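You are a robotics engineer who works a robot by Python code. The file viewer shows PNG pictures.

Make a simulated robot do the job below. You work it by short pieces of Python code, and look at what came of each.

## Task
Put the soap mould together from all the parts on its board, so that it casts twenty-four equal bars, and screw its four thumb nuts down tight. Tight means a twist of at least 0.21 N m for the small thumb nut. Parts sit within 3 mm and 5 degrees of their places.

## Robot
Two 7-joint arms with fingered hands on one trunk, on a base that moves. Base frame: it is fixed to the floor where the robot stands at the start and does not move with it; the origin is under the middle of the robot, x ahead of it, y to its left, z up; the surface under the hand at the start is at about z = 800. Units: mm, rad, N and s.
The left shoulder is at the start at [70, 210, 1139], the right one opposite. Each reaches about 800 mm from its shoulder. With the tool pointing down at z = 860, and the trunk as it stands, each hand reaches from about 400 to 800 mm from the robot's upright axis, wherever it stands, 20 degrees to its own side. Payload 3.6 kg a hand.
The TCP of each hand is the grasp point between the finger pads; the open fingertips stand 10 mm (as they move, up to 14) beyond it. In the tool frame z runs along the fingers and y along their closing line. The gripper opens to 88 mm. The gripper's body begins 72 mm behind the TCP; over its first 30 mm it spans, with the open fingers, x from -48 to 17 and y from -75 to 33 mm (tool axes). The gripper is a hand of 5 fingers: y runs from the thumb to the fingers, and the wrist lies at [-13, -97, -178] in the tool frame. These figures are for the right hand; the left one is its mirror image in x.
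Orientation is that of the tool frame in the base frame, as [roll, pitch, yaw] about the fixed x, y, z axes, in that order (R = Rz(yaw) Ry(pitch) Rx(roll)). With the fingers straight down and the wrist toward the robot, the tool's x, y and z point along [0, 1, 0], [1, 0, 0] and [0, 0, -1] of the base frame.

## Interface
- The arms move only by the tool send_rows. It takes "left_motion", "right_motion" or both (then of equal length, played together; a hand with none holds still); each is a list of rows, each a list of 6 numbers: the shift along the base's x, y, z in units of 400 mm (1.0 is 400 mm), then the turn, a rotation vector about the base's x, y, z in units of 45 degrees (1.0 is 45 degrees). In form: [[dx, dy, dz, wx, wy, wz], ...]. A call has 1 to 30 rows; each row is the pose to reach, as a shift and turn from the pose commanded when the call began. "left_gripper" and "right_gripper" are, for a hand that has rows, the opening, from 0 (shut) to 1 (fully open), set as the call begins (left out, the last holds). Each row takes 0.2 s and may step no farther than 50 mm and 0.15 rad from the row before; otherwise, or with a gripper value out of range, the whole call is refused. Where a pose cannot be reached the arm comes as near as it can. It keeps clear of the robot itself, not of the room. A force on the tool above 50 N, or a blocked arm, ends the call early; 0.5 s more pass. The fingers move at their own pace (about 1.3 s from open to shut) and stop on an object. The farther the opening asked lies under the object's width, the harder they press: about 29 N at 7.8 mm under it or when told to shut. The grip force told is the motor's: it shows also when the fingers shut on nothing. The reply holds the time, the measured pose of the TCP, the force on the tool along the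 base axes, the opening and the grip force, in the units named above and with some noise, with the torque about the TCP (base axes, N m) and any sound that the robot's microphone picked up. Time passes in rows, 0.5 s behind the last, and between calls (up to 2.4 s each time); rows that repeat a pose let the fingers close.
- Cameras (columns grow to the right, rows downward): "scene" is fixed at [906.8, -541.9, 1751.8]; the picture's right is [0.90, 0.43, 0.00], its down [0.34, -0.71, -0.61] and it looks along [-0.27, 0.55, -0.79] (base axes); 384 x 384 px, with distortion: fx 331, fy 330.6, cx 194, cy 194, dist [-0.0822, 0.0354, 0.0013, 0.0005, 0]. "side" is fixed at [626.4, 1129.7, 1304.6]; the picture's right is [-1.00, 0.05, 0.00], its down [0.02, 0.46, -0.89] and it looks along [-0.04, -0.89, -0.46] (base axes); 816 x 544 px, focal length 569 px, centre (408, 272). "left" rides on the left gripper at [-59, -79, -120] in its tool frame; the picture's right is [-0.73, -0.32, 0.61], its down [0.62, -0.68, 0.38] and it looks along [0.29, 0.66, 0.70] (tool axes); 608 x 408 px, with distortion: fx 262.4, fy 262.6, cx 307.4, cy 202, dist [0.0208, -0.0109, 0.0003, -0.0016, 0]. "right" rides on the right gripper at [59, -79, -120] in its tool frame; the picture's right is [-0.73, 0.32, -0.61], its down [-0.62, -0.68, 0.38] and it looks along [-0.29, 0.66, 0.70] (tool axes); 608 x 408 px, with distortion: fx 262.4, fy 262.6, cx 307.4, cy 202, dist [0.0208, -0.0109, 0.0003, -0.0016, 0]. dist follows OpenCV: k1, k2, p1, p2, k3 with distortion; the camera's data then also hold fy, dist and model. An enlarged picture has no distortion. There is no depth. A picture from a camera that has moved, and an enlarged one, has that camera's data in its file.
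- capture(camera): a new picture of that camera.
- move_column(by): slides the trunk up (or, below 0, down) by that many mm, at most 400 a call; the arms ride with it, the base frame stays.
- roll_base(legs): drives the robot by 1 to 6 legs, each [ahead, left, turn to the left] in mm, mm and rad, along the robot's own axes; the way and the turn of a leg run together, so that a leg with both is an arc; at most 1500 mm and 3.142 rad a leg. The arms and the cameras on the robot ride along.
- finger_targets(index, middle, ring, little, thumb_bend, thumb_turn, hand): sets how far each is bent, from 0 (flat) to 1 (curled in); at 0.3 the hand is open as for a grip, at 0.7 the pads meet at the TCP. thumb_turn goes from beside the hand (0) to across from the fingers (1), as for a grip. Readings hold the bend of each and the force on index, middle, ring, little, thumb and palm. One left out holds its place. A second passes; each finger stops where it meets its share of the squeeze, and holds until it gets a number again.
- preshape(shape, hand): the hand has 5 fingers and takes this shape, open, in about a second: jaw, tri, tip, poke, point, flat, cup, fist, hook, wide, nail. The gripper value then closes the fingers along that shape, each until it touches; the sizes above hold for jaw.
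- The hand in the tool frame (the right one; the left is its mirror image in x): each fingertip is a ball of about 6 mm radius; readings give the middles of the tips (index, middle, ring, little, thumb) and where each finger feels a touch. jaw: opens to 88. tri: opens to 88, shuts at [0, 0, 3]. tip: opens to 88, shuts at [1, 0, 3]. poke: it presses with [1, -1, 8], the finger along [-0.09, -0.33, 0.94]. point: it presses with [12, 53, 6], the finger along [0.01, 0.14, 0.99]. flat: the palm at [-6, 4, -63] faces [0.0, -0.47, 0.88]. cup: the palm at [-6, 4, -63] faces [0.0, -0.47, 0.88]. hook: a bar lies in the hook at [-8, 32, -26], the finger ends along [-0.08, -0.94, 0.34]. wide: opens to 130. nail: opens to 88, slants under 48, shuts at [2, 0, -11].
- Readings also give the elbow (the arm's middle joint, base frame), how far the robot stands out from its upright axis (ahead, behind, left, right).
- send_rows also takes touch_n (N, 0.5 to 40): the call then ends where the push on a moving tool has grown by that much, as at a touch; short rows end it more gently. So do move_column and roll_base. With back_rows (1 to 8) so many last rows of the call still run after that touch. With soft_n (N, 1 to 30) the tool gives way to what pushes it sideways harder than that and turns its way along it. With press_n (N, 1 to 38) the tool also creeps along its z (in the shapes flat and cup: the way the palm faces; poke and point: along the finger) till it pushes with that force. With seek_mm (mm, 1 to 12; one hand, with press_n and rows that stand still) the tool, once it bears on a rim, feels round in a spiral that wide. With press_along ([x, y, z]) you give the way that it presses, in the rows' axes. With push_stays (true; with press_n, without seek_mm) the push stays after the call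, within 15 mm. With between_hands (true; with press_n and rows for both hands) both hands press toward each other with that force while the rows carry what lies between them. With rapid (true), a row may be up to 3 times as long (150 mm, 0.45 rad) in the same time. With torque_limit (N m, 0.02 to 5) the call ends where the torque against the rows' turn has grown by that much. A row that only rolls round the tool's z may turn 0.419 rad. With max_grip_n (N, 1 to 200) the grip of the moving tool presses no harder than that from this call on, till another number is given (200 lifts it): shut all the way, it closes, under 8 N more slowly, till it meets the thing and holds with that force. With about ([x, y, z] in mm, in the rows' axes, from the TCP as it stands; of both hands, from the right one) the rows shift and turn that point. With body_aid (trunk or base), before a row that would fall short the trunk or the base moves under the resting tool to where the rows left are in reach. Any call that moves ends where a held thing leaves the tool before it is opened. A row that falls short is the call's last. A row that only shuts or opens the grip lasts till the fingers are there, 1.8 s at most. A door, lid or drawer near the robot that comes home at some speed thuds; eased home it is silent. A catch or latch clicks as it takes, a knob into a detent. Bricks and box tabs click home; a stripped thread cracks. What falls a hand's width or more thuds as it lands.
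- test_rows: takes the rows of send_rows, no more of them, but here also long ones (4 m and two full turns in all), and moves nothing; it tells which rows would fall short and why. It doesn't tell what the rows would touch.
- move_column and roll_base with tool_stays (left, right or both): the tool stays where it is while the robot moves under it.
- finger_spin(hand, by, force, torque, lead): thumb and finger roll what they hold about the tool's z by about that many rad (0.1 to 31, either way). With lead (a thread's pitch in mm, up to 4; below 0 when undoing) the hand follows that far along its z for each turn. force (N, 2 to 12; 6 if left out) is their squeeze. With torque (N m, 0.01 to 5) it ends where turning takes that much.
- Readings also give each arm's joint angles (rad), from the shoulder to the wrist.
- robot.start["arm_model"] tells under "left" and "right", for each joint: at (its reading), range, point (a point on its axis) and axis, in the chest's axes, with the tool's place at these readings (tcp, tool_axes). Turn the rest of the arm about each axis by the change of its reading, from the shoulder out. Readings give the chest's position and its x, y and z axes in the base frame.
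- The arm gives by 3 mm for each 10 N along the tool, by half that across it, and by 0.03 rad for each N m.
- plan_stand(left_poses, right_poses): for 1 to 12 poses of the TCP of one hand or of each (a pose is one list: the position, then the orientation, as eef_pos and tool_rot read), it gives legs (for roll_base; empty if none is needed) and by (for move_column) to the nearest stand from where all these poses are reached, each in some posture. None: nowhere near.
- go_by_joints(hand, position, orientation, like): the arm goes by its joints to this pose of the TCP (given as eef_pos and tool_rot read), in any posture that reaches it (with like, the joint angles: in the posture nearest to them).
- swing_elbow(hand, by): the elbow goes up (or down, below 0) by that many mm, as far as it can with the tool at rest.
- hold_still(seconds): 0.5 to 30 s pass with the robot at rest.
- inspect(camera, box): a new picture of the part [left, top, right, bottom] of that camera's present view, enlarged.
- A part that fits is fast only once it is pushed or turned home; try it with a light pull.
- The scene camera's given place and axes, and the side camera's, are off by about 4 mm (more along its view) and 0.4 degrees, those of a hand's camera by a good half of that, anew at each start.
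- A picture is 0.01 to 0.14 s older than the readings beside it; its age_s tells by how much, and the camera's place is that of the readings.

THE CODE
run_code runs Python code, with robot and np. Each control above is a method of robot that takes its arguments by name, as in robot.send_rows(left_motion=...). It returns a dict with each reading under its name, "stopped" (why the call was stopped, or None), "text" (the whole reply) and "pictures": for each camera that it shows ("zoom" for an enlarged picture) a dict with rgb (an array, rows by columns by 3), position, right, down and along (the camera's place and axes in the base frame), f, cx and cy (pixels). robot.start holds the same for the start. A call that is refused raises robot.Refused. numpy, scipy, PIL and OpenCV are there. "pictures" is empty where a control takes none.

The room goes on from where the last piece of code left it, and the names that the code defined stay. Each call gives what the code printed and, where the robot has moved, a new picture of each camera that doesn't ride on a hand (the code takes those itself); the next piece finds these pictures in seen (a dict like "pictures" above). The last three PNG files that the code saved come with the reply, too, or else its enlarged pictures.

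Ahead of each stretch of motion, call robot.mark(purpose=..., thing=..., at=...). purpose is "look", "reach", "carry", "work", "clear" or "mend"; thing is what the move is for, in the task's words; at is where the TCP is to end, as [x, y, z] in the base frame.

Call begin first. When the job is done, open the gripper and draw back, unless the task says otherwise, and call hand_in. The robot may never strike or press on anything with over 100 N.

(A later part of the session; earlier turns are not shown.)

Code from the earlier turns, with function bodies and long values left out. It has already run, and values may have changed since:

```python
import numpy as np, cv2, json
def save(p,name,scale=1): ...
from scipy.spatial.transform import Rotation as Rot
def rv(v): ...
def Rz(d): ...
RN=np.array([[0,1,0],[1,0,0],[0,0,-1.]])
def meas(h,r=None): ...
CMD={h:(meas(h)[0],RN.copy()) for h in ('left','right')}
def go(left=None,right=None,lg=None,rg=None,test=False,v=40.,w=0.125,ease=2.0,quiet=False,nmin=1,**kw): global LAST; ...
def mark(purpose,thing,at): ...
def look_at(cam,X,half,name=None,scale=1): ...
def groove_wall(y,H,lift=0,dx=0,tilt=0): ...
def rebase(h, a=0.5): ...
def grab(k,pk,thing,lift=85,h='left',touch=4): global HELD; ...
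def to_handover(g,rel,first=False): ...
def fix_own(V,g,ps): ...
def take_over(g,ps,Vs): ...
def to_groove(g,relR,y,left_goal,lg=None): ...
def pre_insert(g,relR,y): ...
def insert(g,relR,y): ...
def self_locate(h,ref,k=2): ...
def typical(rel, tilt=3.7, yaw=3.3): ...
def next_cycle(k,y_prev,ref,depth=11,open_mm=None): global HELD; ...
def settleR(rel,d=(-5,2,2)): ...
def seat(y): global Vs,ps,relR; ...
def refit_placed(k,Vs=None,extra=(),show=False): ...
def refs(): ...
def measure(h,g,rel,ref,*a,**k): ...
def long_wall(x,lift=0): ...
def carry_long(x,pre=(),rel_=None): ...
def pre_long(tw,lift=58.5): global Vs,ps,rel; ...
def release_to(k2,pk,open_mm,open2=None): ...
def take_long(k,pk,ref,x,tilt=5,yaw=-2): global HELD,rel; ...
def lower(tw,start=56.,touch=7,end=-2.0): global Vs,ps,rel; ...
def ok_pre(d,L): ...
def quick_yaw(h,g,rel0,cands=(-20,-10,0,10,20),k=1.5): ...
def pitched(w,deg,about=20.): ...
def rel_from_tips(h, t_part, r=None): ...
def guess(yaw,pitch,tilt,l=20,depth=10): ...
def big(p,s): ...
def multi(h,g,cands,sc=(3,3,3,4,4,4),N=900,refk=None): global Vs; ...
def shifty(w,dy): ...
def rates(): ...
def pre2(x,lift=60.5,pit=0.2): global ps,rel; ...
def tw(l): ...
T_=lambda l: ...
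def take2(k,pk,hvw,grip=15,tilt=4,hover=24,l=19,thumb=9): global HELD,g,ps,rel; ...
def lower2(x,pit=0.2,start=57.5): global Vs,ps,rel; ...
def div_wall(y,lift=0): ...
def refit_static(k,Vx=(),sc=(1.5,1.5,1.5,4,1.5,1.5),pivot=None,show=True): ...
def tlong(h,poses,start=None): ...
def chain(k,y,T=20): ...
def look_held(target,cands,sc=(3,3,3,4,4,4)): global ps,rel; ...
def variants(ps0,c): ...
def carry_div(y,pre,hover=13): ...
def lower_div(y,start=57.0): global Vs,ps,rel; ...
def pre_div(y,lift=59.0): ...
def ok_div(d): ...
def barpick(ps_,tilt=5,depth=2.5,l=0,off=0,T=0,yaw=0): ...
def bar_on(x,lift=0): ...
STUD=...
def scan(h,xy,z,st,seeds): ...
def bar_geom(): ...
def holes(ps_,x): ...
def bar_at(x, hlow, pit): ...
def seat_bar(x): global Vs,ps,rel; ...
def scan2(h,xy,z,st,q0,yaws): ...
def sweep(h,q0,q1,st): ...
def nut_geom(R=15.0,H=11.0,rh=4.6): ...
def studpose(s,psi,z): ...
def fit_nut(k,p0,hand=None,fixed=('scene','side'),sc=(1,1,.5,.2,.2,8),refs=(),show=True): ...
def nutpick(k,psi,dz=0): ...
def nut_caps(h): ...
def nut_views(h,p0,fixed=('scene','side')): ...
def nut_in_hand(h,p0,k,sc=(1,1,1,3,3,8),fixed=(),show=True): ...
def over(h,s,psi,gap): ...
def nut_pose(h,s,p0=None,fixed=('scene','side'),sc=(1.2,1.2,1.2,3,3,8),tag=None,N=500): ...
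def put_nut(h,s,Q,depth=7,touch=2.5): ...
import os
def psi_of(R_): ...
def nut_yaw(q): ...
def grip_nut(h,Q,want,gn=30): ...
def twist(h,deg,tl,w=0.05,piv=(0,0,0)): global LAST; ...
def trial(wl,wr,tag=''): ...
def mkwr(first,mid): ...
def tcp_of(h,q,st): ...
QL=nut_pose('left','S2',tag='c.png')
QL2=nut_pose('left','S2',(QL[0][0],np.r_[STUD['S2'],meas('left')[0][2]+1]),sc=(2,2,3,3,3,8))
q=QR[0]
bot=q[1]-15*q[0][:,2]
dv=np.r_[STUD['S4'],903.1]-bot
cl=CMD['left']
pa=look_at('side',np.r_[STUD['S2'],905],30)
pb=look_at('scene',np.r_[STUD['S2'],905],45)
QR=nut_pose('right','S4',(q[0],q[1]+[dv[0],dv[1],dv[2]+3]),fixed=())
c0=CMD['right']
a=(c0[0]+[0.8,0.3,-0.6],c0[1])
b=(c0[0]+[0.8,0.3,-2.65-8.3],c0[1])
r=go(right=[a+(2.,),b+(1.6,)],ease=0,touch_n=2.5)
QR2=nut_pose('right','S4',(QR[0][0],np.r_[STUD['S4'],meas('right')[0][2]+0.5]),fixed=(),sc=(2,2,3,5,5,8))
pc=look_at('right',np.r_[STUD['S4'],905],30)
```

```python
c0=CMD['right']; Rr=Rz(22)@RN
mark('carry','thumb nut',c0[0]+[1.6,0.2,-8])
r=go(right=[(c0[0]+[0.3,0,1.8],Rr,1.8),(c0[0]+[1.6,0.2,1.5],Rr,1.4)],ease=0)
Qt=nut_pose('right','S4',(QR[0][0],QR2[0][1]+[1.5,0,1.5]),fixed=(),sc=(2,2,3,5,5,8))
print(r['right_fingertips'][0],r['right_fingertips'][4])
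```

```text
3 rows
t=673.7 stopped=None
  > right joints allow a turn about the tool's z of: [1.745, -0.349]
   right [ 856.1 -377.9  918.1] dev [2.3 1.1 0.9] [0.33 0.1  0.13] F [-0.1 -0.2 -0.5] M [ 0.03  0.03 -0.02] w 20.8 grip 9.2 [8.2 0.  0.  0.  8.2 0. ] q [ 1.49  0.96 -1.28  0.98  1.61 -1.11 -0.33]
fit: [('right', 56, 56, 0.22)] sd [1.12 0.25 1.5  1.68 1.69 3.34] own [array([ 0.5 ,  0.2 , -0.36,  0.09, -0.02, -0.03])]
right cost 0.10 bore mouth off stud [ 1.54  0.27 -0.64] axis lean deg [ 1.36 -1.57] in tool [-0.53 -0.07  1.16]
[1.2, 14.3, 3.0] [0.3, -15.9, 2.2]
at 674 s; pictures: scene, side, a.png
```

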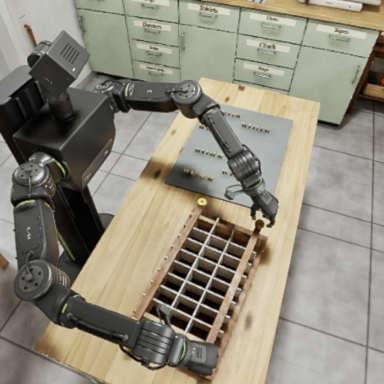

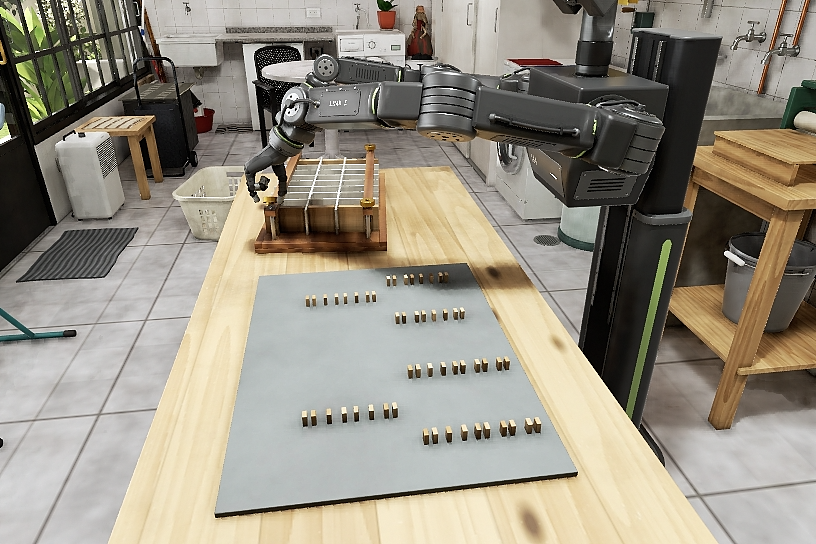

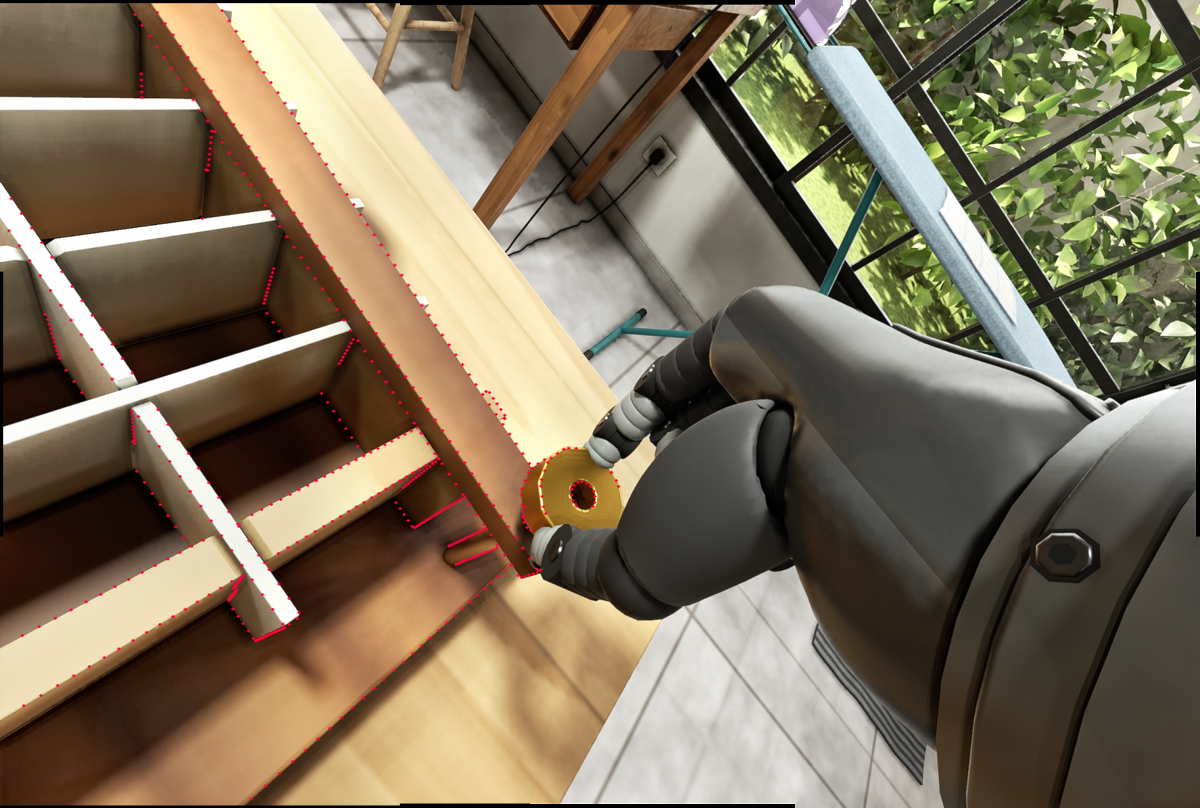

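```python
c0=CMD['right']
mark('carry','thumb nut',c0[0]+[-0.3,0,-9.5])
r=go(right=[(c0[0]+[-0.4,-0.1,-1.2],c0[1],1.3),(c0[0]+[-0.4,-0.1,-9.8],c0[1],1.5)],ease=0,touch_n=3.0)
QR2=nut_pose('right','S4',(QR[0][0],np.r_[STUD['S4'],meas('right')[0][2]+0.5]),fixed=(),sc=(2,2,3,5,5,8))
print(r['right_fingertips'][0],r['right_fingertips'][4])
pc=look_at('right',np.r_[STUD['S4'],905],30); save(pc,'f.png',1.5)
```

```text
7 rows
t=676.0 stopped=stopped in row 7 (right hand): the force on the tool changed by as much as was asked; the commanded pose now lies on the row's line, as far along as the tool got
  > right joints allow a turn about the tool's z of: [1.745, -0.349]
  > stopped in row 7 (right hand): the force on the tool changed by as much as was asked; the commanded pose now lies on the row's line, as far along as the tool got
   right [ 854.1 -378.8  910.2] dev [0.7 0.3 2.8] [ 0.27 -0.05  0.13] F [ 1.3 -1.2  1.8] M [ 0.   -0.02 -0.03] w 20.6 grip 10.1 [8.9 0.1 0.  0.1 7.9 0. ] q [ 1.47  0.97 -1.28  0.99  1.6  -1.09 -0.32]
fit: [('right', 59, 59, 0.52)] sd [1.06 0.27 1.44 1.8  1.75 3.93] own [array([-0.01, -0.41, -0.61,  0.1 , -0.02,  0.08])]
right cost 0.09 bore mouth off stud [ 0.03 -0.63 -6.96] axis lean deg [3.33 1.44] in tool [-1.06  1.07 -0.32]
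[1.2, 14.3, 3.0] [0.3, -15.1, 2.1]
at 676 s; pictures: scene, side, a.png, f.png
```

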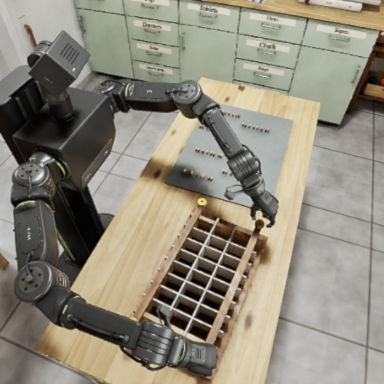

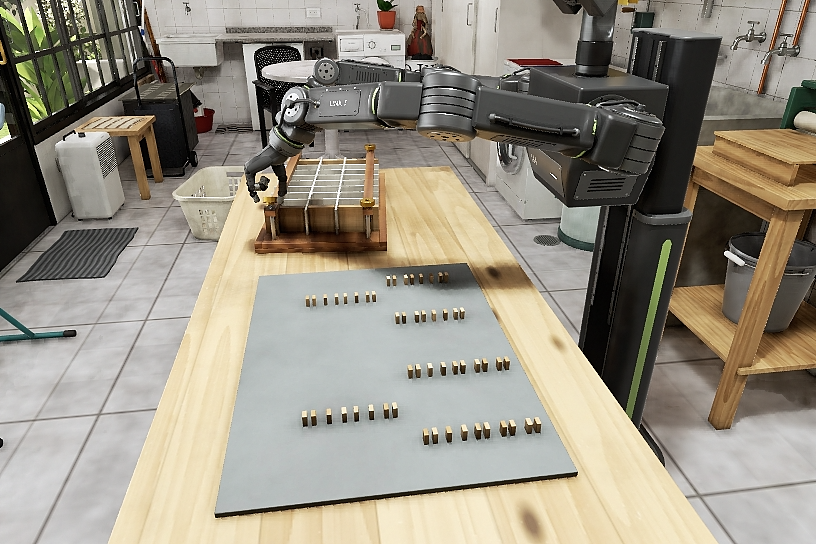

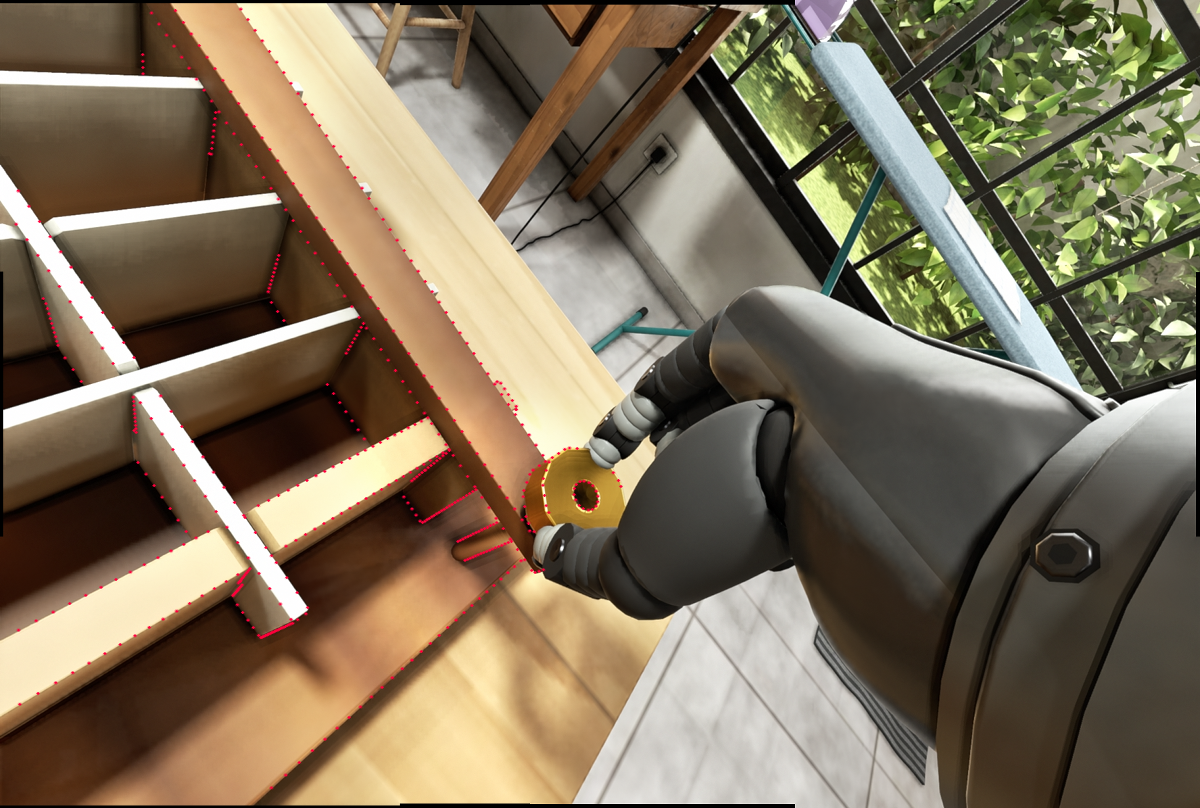

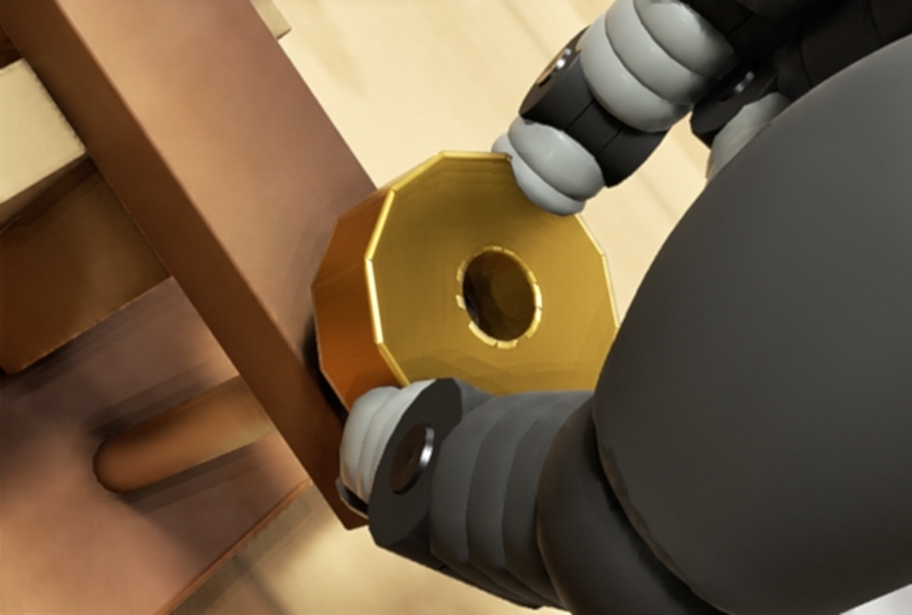

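```python
QL3=nut_pose('left','S2',QL2[0],sc=(1,1,1,3,3,8))
q,rl,tp=QL3; ax=q[0][:,2]; print('axis',ax,'top',q[1],'true tool',tp[0],'meas',meas('left')[0],'cmd',CMD['left'][0])
def align(a,b):
    v=np.cross(a,b); return rv(v/np.linalg.norm(v)*np.arccos(np.clip(a@b,-1,1)))
Rt=align(np.array([0,0,1.]),ax)
yaw_n=np.degrees(Rot.from_matrix(Rt.T@q[0]).as_rotvec()[2]); print('nut yaw',yaw_n%30)
psiL=-8
Rg=Rt@Rz(psiL)@RN
pg=q[1]-Rg@np.array([0,0.5,-2.6])
print(pg)
go(left=[(pg,Rg)],test=True)
pc=look_at('left',q[1],30); save(pc,'f.png',1.5)
```

```text
fit: [('left', 96, 97, 0.26), ('scene', 116, 119, 0.62), ('side', 74, 86, 0.48)] sd [0.16 0.14 0.17 0.79 1.16 1.98] own [array([-0.65,  0.1 , -0.21,  0.04, -0.05, -0.02])]
left cost 0.08 bore mouth off stud [ 0.19  0.26 -3.67] axis lean deg [  0.89 -25.12] in tool [-9.63 -0.18  2.38]
axis [ 0.02 -0.44  0.9 ] top [853.63  39.2  912.91] true tool [855.3   48.67 915.3 ] meas [855.1  48.2 914.7] cmd [853.4  48.4 915.7]
nut yaw 20.977973878787154
[853.1   40.4  910.61]
6 rows; every row is in reach
left fingertips at the last pose, as now bent (base frame): [[877.0, 39.0, 905.0], [853.0, 31.0, 949.0], [852.0, 40.0, 960.0], [853.0, 46.0, 970.0], [831.0, 45.0, 909.0]]
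at 676 s; pictures: scene, side, a.png, b.png, f.png
```

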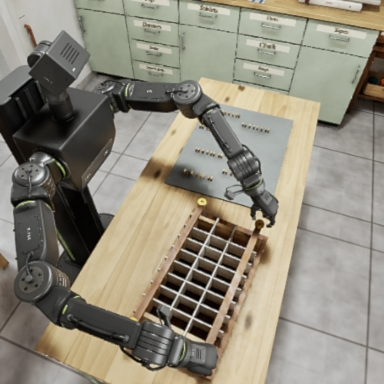

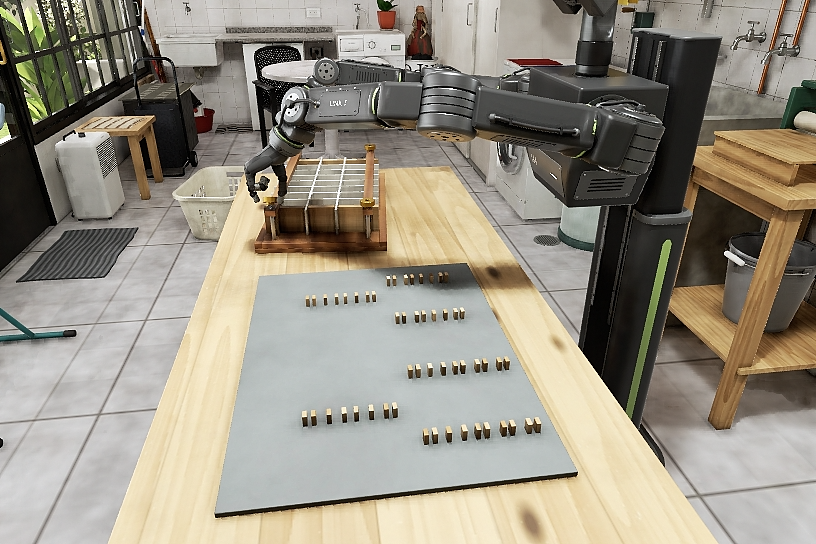

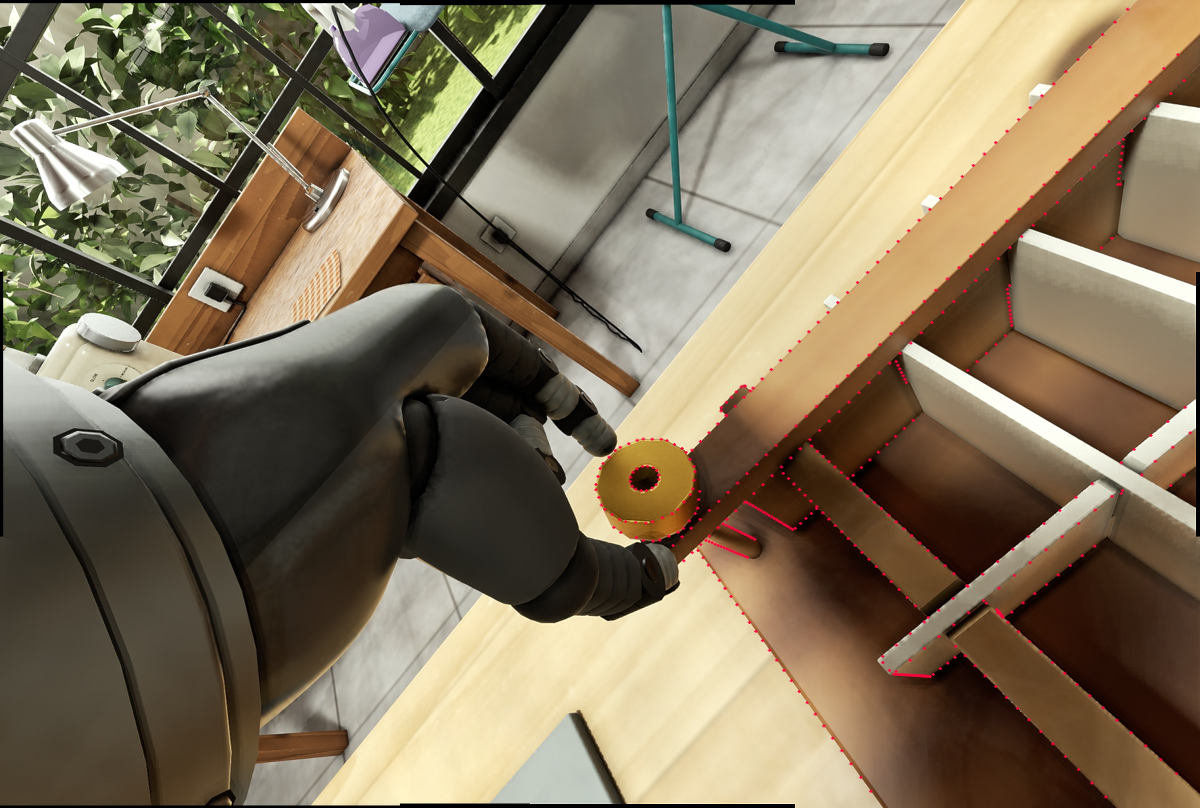

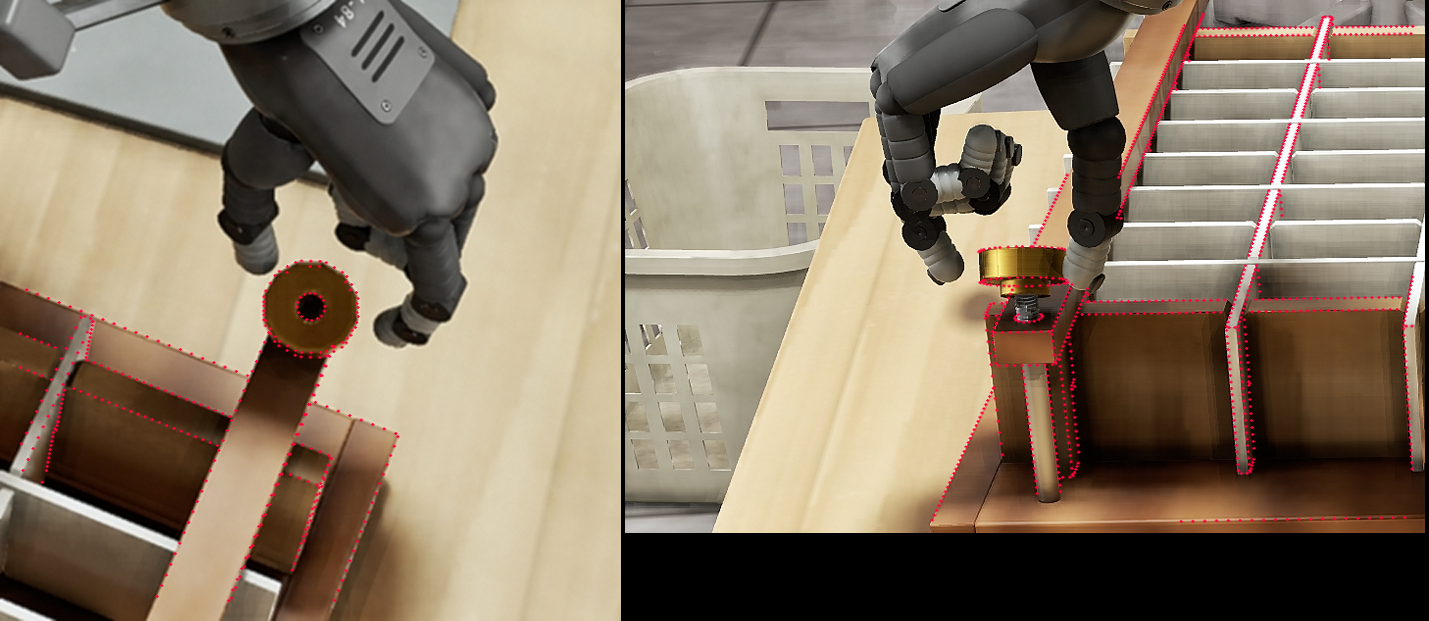

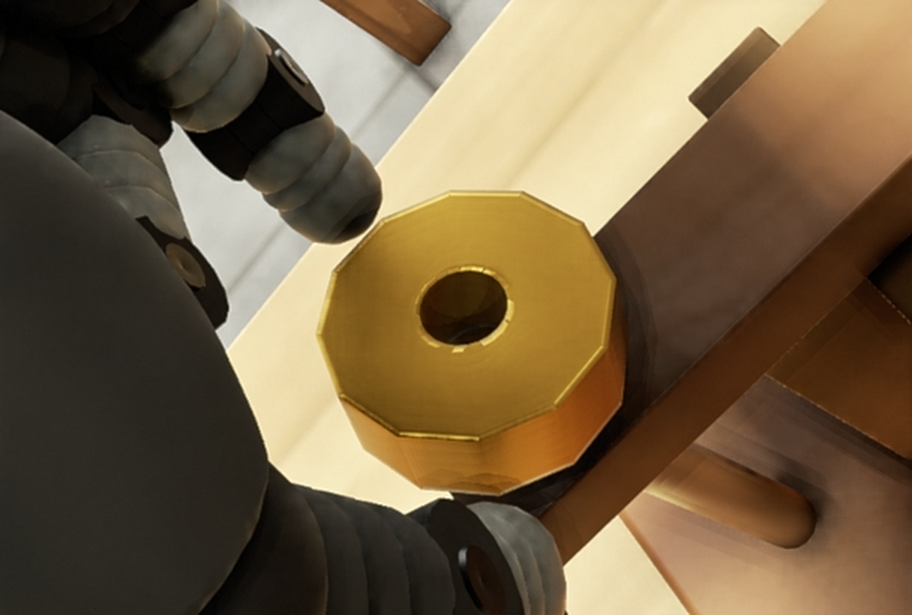

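```python
Rg=Rt@Rz(-9)@RN; pg=q[1]-Rg@np.array([0,0.0,-2.8]); off=CMD['left'][0]-tp[0]; cl=CMD['left']; cr=CMD['right']
mark('mend','thumb nut',pg)
r=go(left=[(cl[0]+[-1.6,0,0],cl[1],1.5),(pg+off,Rg)],right=[(cr[0]+[0,0,0.1],cr[1],0.05),(cr[0]+[0,0,-2.5],cr[1],1.2)],lg=0.47,rg=0.42,w=0.1,ease=1.5)
QL4=nut_pose('left','S2',QL3[0],sc=(1,1,1,3,3,8)); print(r['left_fingertips'][0],r['left_fingertips'][4])
QR3=nut_pose('right','S4',(Rz(nut_yaw(QR2[0])),np.r_[STUD['S4'],911.6]),sc=(1,1,2,4,4,8)); print(r['right_fingertips'][0],r['right_fingertips'][4])
pa=look_at('side',np.r_[STUD['S2'],905],30); pb=look_at('side',np.r_[STUD['S4'],905],30); save(np.hstack([pa['rgb'],pb['rgb']]),'e.png')
pc=look_at('right',np.r_[STUD['S4'],905],30); pd=look_at('left',np.r_[STUD['S2'],908],30); save(np.hstack([pd['rgb'],pc['rgb']]),'f.png',1.3)
```

```text
8 rows
t=679.1 stopped=None
  > left joints allow a turn about the tool's z of: [0.524, -0.349]
  > right joints allow a turn about the tool's z of: [1.745, -0.349]
   left [853.3  41.2 909.3] dev [ 1.61  1.05 -1.49] [-0.05  0.09  0.06] F [ 0.9 -0.3 -0.7] M [ 0.01 -0.01 -0.04] w 39.9 grip 0.0 [0.  0.1 0.  0.  0.1 0.1] q [ 1.71 -0.18 -1.88  0.66  1.25 -1.23  0.55]
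   right [ 853.  -378.4  907. ] dev [-1.1  0.4 -0.7] [-0.04  0.11  0.  ] F [-0.4  0.2 -0.9] M [-0.01  0.01  0.02] w 37.5 grip 0.1 [0.1 0.  0.  0.1 0.1 0.1] q [ 1.46  0.97 -1.28  1.    1.6  -1.08 -0.32]
fit: [('left', 76, 78, 0.19), ('scene', 23, 23, 1.04), ('side', 80, 90, 0.44)] sd [0.21 0.2  0.15 0.81 1.25 2.44] own [array([ 0.3 , -0.54, -1.74,  0.  , -0.07,  0.01])]
left cost 0.09 bore mouth off stud [-0.05  0.37 -3.54] axis lean deg [  0.96 -25.33] in tool [ 0.81  0.86 -2.85]
[0.3, 26.5, 3.2] [0.3, -26.5, 3.1]
fit: [('right', 77, 80, 0.39)] sd [0.86 0.25 1.17 1.52 1.11 3.2 ] own [array([0.3 , 0.25, 0.09, 0.08, 0.02, 0.  ])]
right cost 0.09 bore mouth off stud [-0.11 -0.55 -6.68] axis lean deg [3.37 1.38] in tool [-0.74  1.73 -4.29]
[-0.7, 23.9, 3.2] [-0.2, -24.8, 2.3]
at 679 s; pictures: scene, side, b.png, e.png, f.png
```

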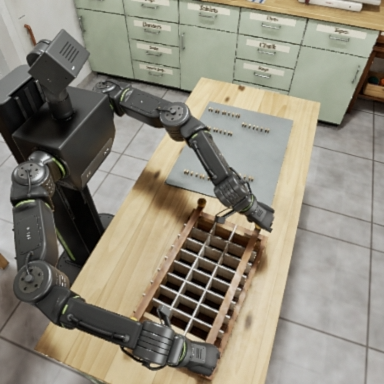

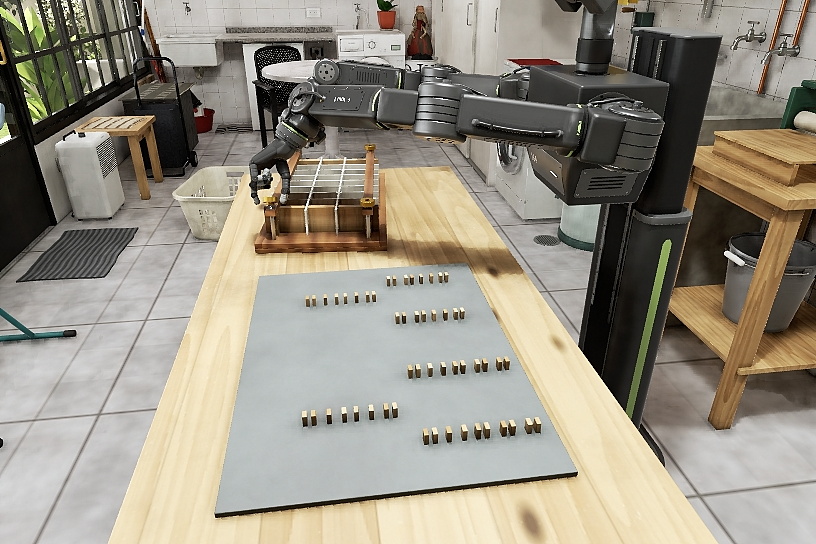

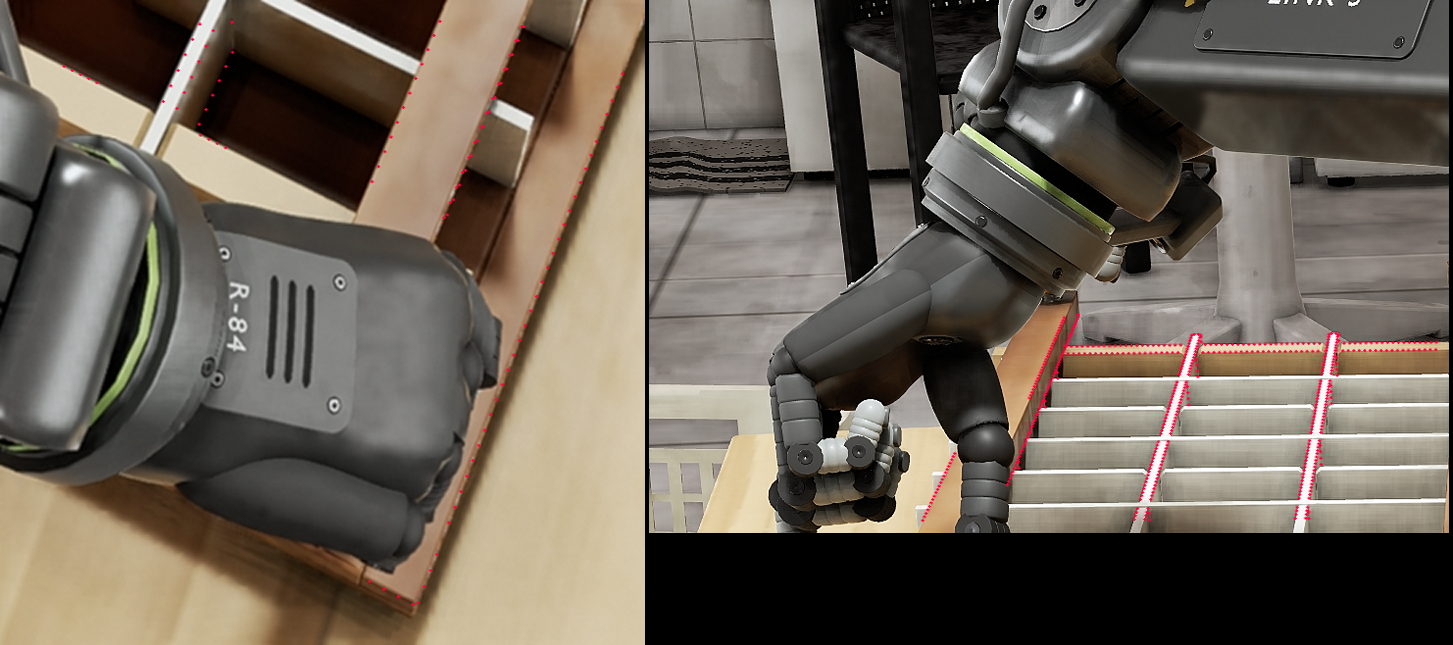

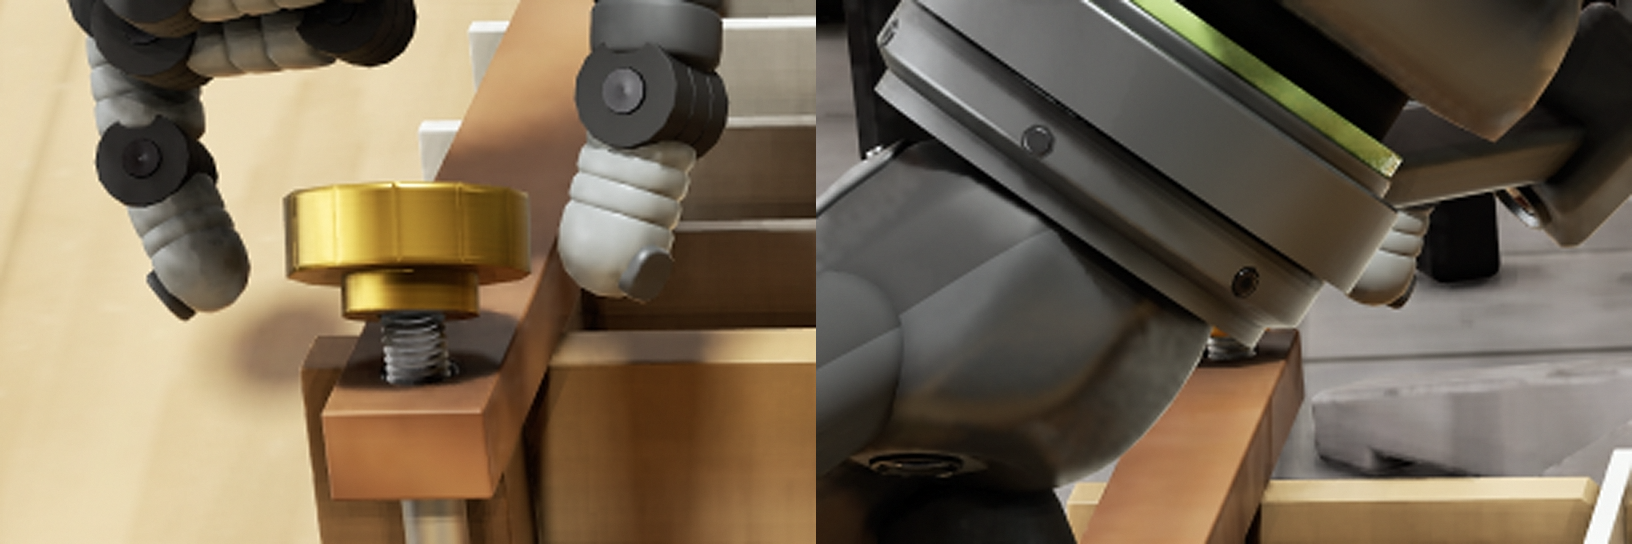

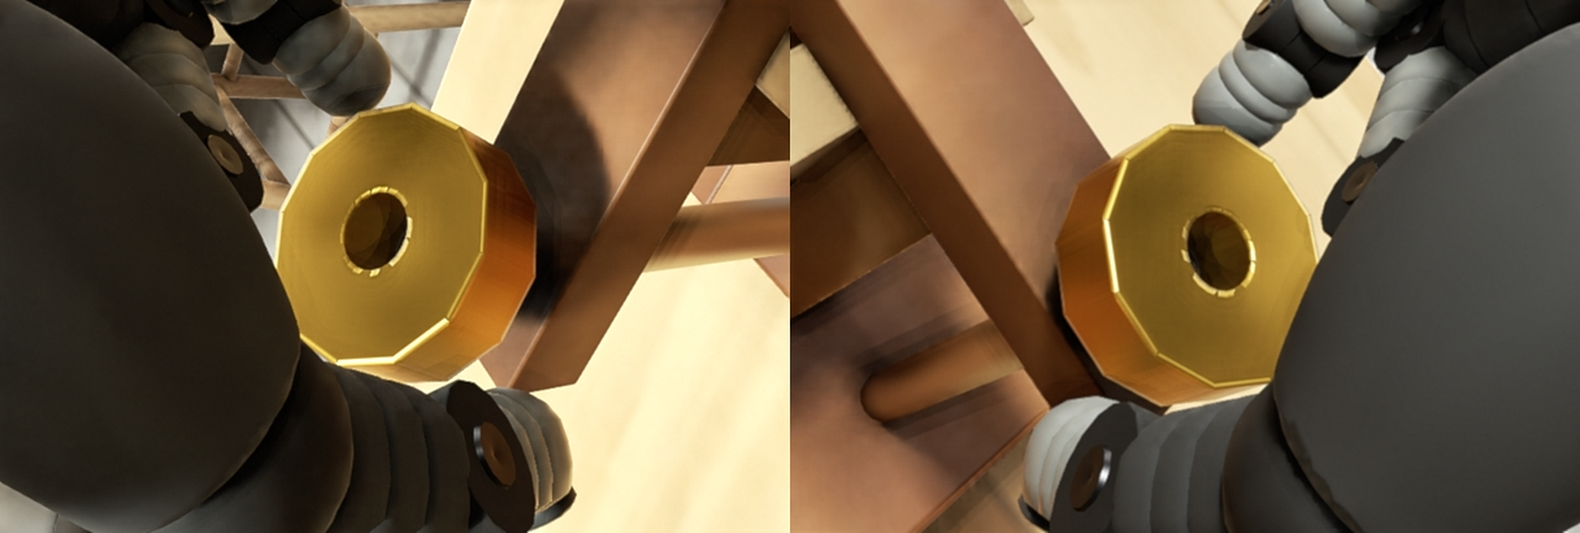

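```python
cl=CMD['left']
mark('mend','thumb nut',cl[0])
r=go(left=[(cl[0]+[0.3,0.4,0.3],cl[1])],lg=0.0,ease=0,nmin=4,max_grip_n=10)
QL5=nut_pose('left','S2',QL4[0],sc=(1,1,1,3,3,8)); print(r['left_fingertips'][0],r['left_fingertips'][4])
pa=look_at('side',np.r_[STUD['S2'],905],30); save(pa,'e.png')
```

```text
4 rows
t=681.4 stopped=None
  > left joints allow a turn about the tool's z of: [0.524, -0.349]
   left [853.2  40.9 909.5] dev [ 1.21  0.35 -1.59] [-0.05  0.09  0.06] F [-1.6 -0.6 -0.7] M [0.   0.04 0.03] w 25.4 grip 4.4 [3.1 0.  0.  0.  4.8 0.1] q [ 1.68 -0.17 -1.77  0.65  1.15 -1.27  0.53]
fit: [('left', 66, 66, 0.31), ('scene', 11, 11, 0.48), ('side', 74, 77, 0.53)] sd [0.28 0.21 0.17 0.89 1.28 3.25] own [array([ 0.28, -0.48, -1.74,  0.01, -0.05,  0.  ])]
left cost 0.11 bore mouth off stud [ 0.06  0.48 -3.8 ] axis lean deg [  6.22 -18.85] in tool [ 2.98  2.17 -2.13]
[0.1, 18.0, 2.9] [0.4, -19.9, 3.0]
at 681 s; pictures: scene, side, a.png, b.png, e.png
```

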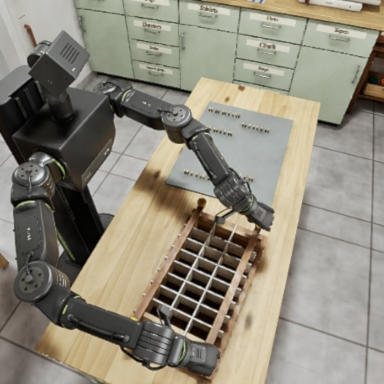

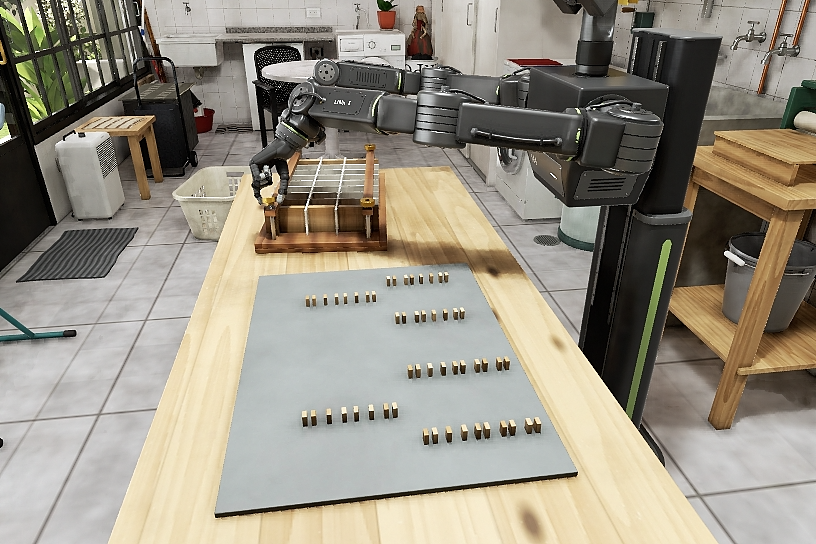

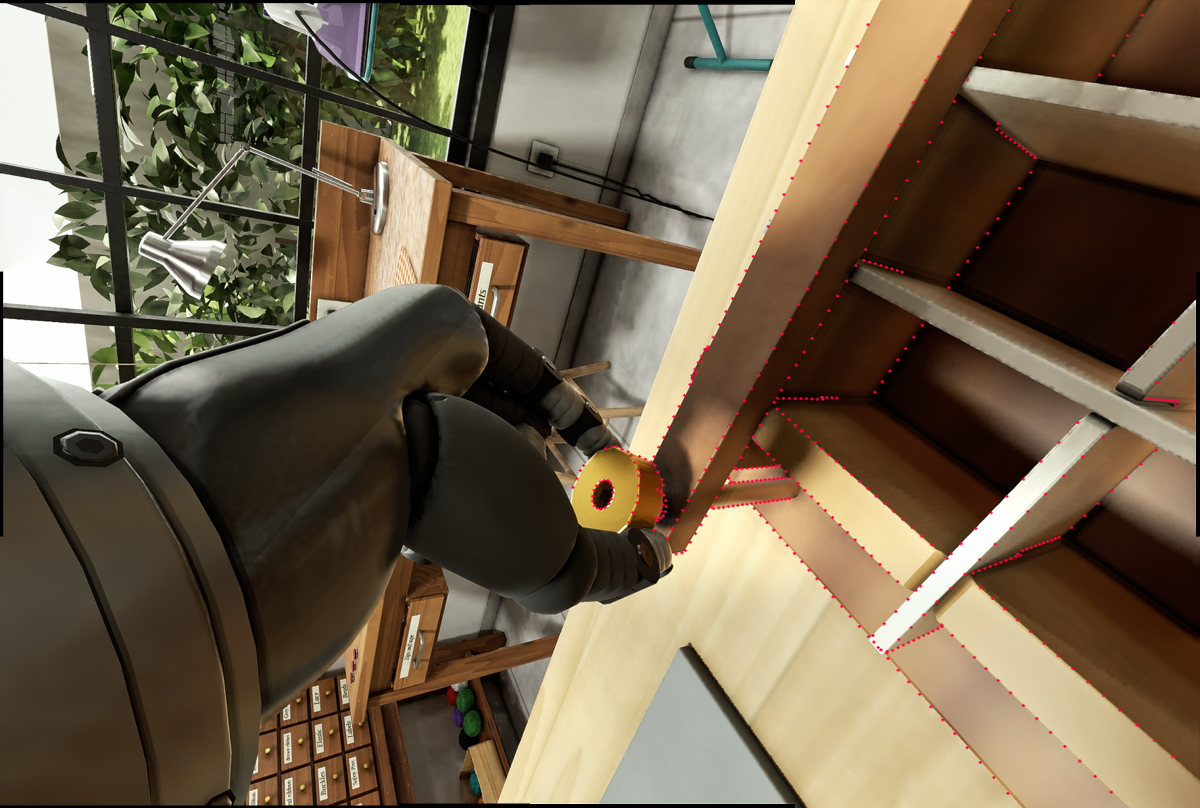

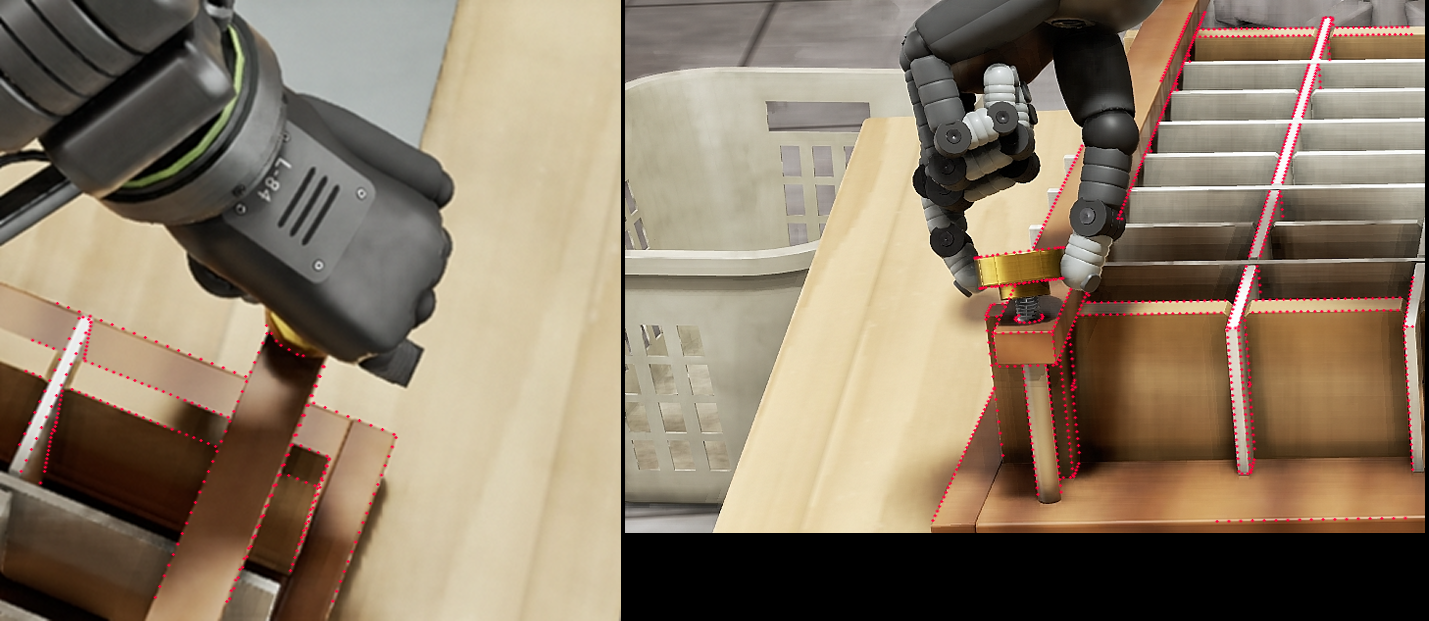

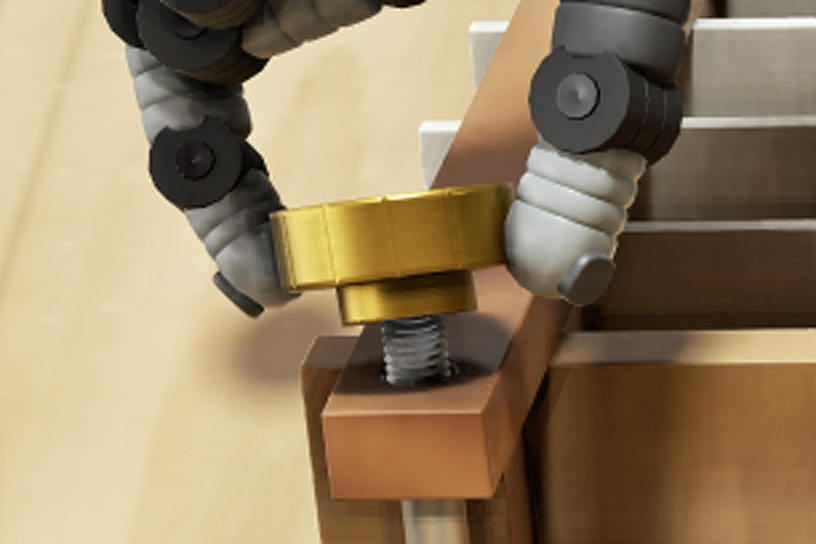

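```python
q,rl,tp=QL5; ax=q[0][:,2]; bot=q[1]-15*ax; Ru=align(ax,np.array([0,0,1.])); rvv=Rot.from_matrix(Ru).as_rotvec()
cl=CMD['left']; off=cl[0]-tp[0]; wps=[]
for s in np.linspace(0,1,7)[1:]:
    Rs=rv(rvv*s); m=bot+(np.r_[STUD['S2'],bot[2]-0.3]-bot)*s
    wps.append((m+Rs@(tp[0]-bot)+off,Rs@cl[1]))
mark('mend','thumb nut',wps[-1][0])
r=go(left=wps,w=0.07,ease=1,touch_n=5)
m=meas('left'); p0=(Ru@q[0],np.r_[STUD['S2'],bot[2]+14.7])
QL6=nut_pose('left','S2',p0,sc=(1.5,1.5,2,6,6,8)); print(r['left_fingertips'][0],r['left_fingertips'][4])
pa=look_at('side',np.r_[STUD['S2'],905],30); save(pa,'e.png'); os.remove('b.png'); os.remove('a.png')
```

```text
7 rows
t=683.4 stopped=stopped in row 7 (left hand): the force on the tool changed by as much as was asked; the commanded pose now lies on the row's line, as far along as the tool got
  > left joints allow a turn about the tool's z of: [0.873, -0.873]
  > stopped in row 7 (left hand): the force on the tool changed by as much as was asked; the commanded pose now lies on the row's line, as far along as the tool got
   left [851.4  40.6 912.6] dev [ 0.78 -3.44  0.51] [ 4.37  1.67 -0.13] F [-1.5 -4.1 -0.6] M [-0.03  0.05 -0.01] w 21.9 grip 9.6 [8.6 0.1 0.1 0.  9.3 0. ] q [ 1.67  0.06 -1.69  0.99  1.1  -1.14  0.77]
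fit: [('left', 48, 49, 0.51), ('scene', 48, 51, 0.82), ('side', 91, 92, 0.35)] sd [0.2  0.18 0.14 0.82 1.07 3.75] own [array([ 0.6 , -0.64, -0.14,  0.05, -0.08, -0.06])]
left cost 0.11 bore mouth off stud [ 0.15 -0.   -4.26] axis lean deg [0.17 5.47] in tool [7.46 0.79 0.33]
[-1.1, 15.8, 2.6] [-0.6, -16.4, 2.7]
at 683 s; pictures: scene, side, e.png
```

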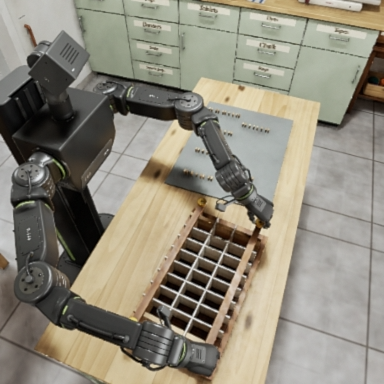

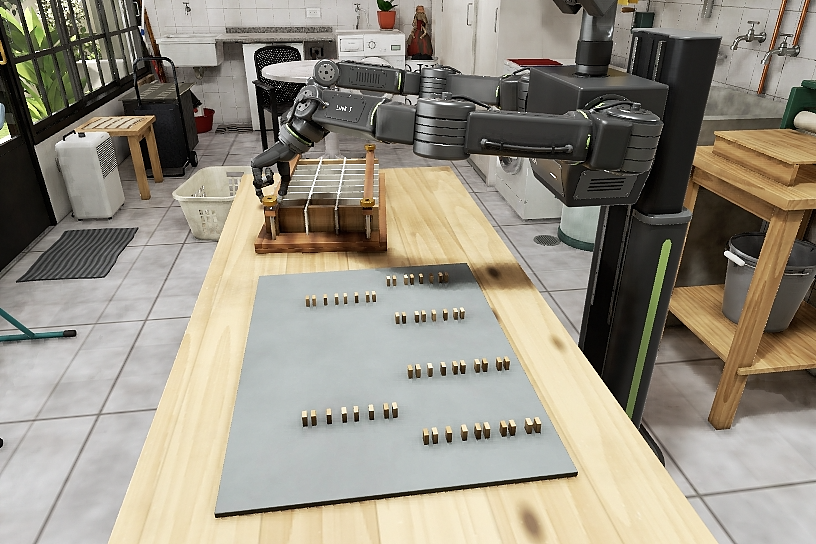

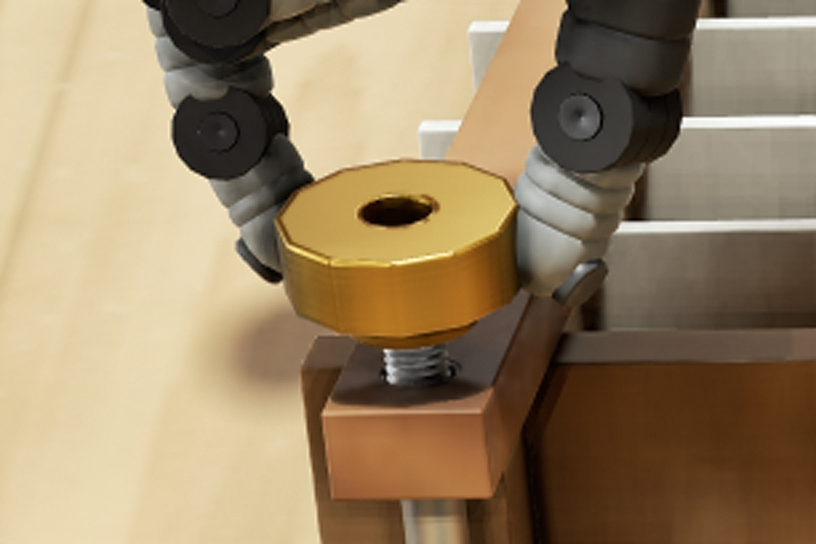

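```python
q,rl,tp=QL6; Rt=align(np.array([0,0,1.]),q[0][:,2]); yaw_n=np.degrees(Rot.from_matrix(Rt.T@q[0]).as_rotvec()[2]); psiL=(yaw_n+15+5)%30-15-5; print(yaw_n,psiL)
cl=CMD['left']; off=cl[0]-tp[0]; print(off)
tgt=np.r_[STUD['S2'],909.8]+[-0.4,0,0]
mark('mend','thumb nut',tgt)
r=go(left=[(cl[0]+[0,0.1,0],cl[1],0.05),(tgt+off*0.5,Rz(psiL)@RN,3)],lg=0.45,w=0.07,ease=1)
QL7=nut_pose('left','S2',(q[0],q[1]-[0,0.5,1]),sc=(1.5,1.5,2,6,6,8)); print(r['left_fingertips'][0],r['left_fingertips'][4])
pa=look_at('side',np.r_[STUD['S2'],905],30); pb=look_at('scene',np.r_[STUD['S2'],908],45); save(pa,'e.png'); save(pb,'f.png',1.5); os.remove('b.png'); os.remove('a.png')
```

```text
81.2581391183895 -8.741860881610506
[-0.2   0.85  0.02]
6 rows
t=685.9 stopped=None
  > left joints allow a turn about the tool's z of: [0.873, -0.873]
   left [852.9  46.7 909.3] dev [ 0.19  0.76 -0.51] [ 0.23 -0.42  0.27] F [-0.7 -0.5  0.6] M [0.   0.02 0.01] w 39.8 grip 0.0 [0.  0.  0.1 0.  0.  0.1] q [ 1.62  0.14 -1.59  0.99  1.21 -1.07  0.71]
fit: [('left', 81, 81, 0.55), ('scene', 105, 106, 0.54), ('side', 106, 106, 0.36)] sd [0.15 0.15 0.14 0.77 0.79 2.57] own [array([ 0.81, -0.19, -0.56,  0.04,  0.02,  0.01])]
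left cost 0.08 bore mouth off stud [ 0.08  0.18 -6.41] axis lean deg [ 0.1  -0.16] in tool [ 0.    1.02 -2.43]
[-0.9, 25.5, 3.0] [-0.4, -26.7, 2.5]
at 686 s; pictures: scene, side, e.png, f.png
```

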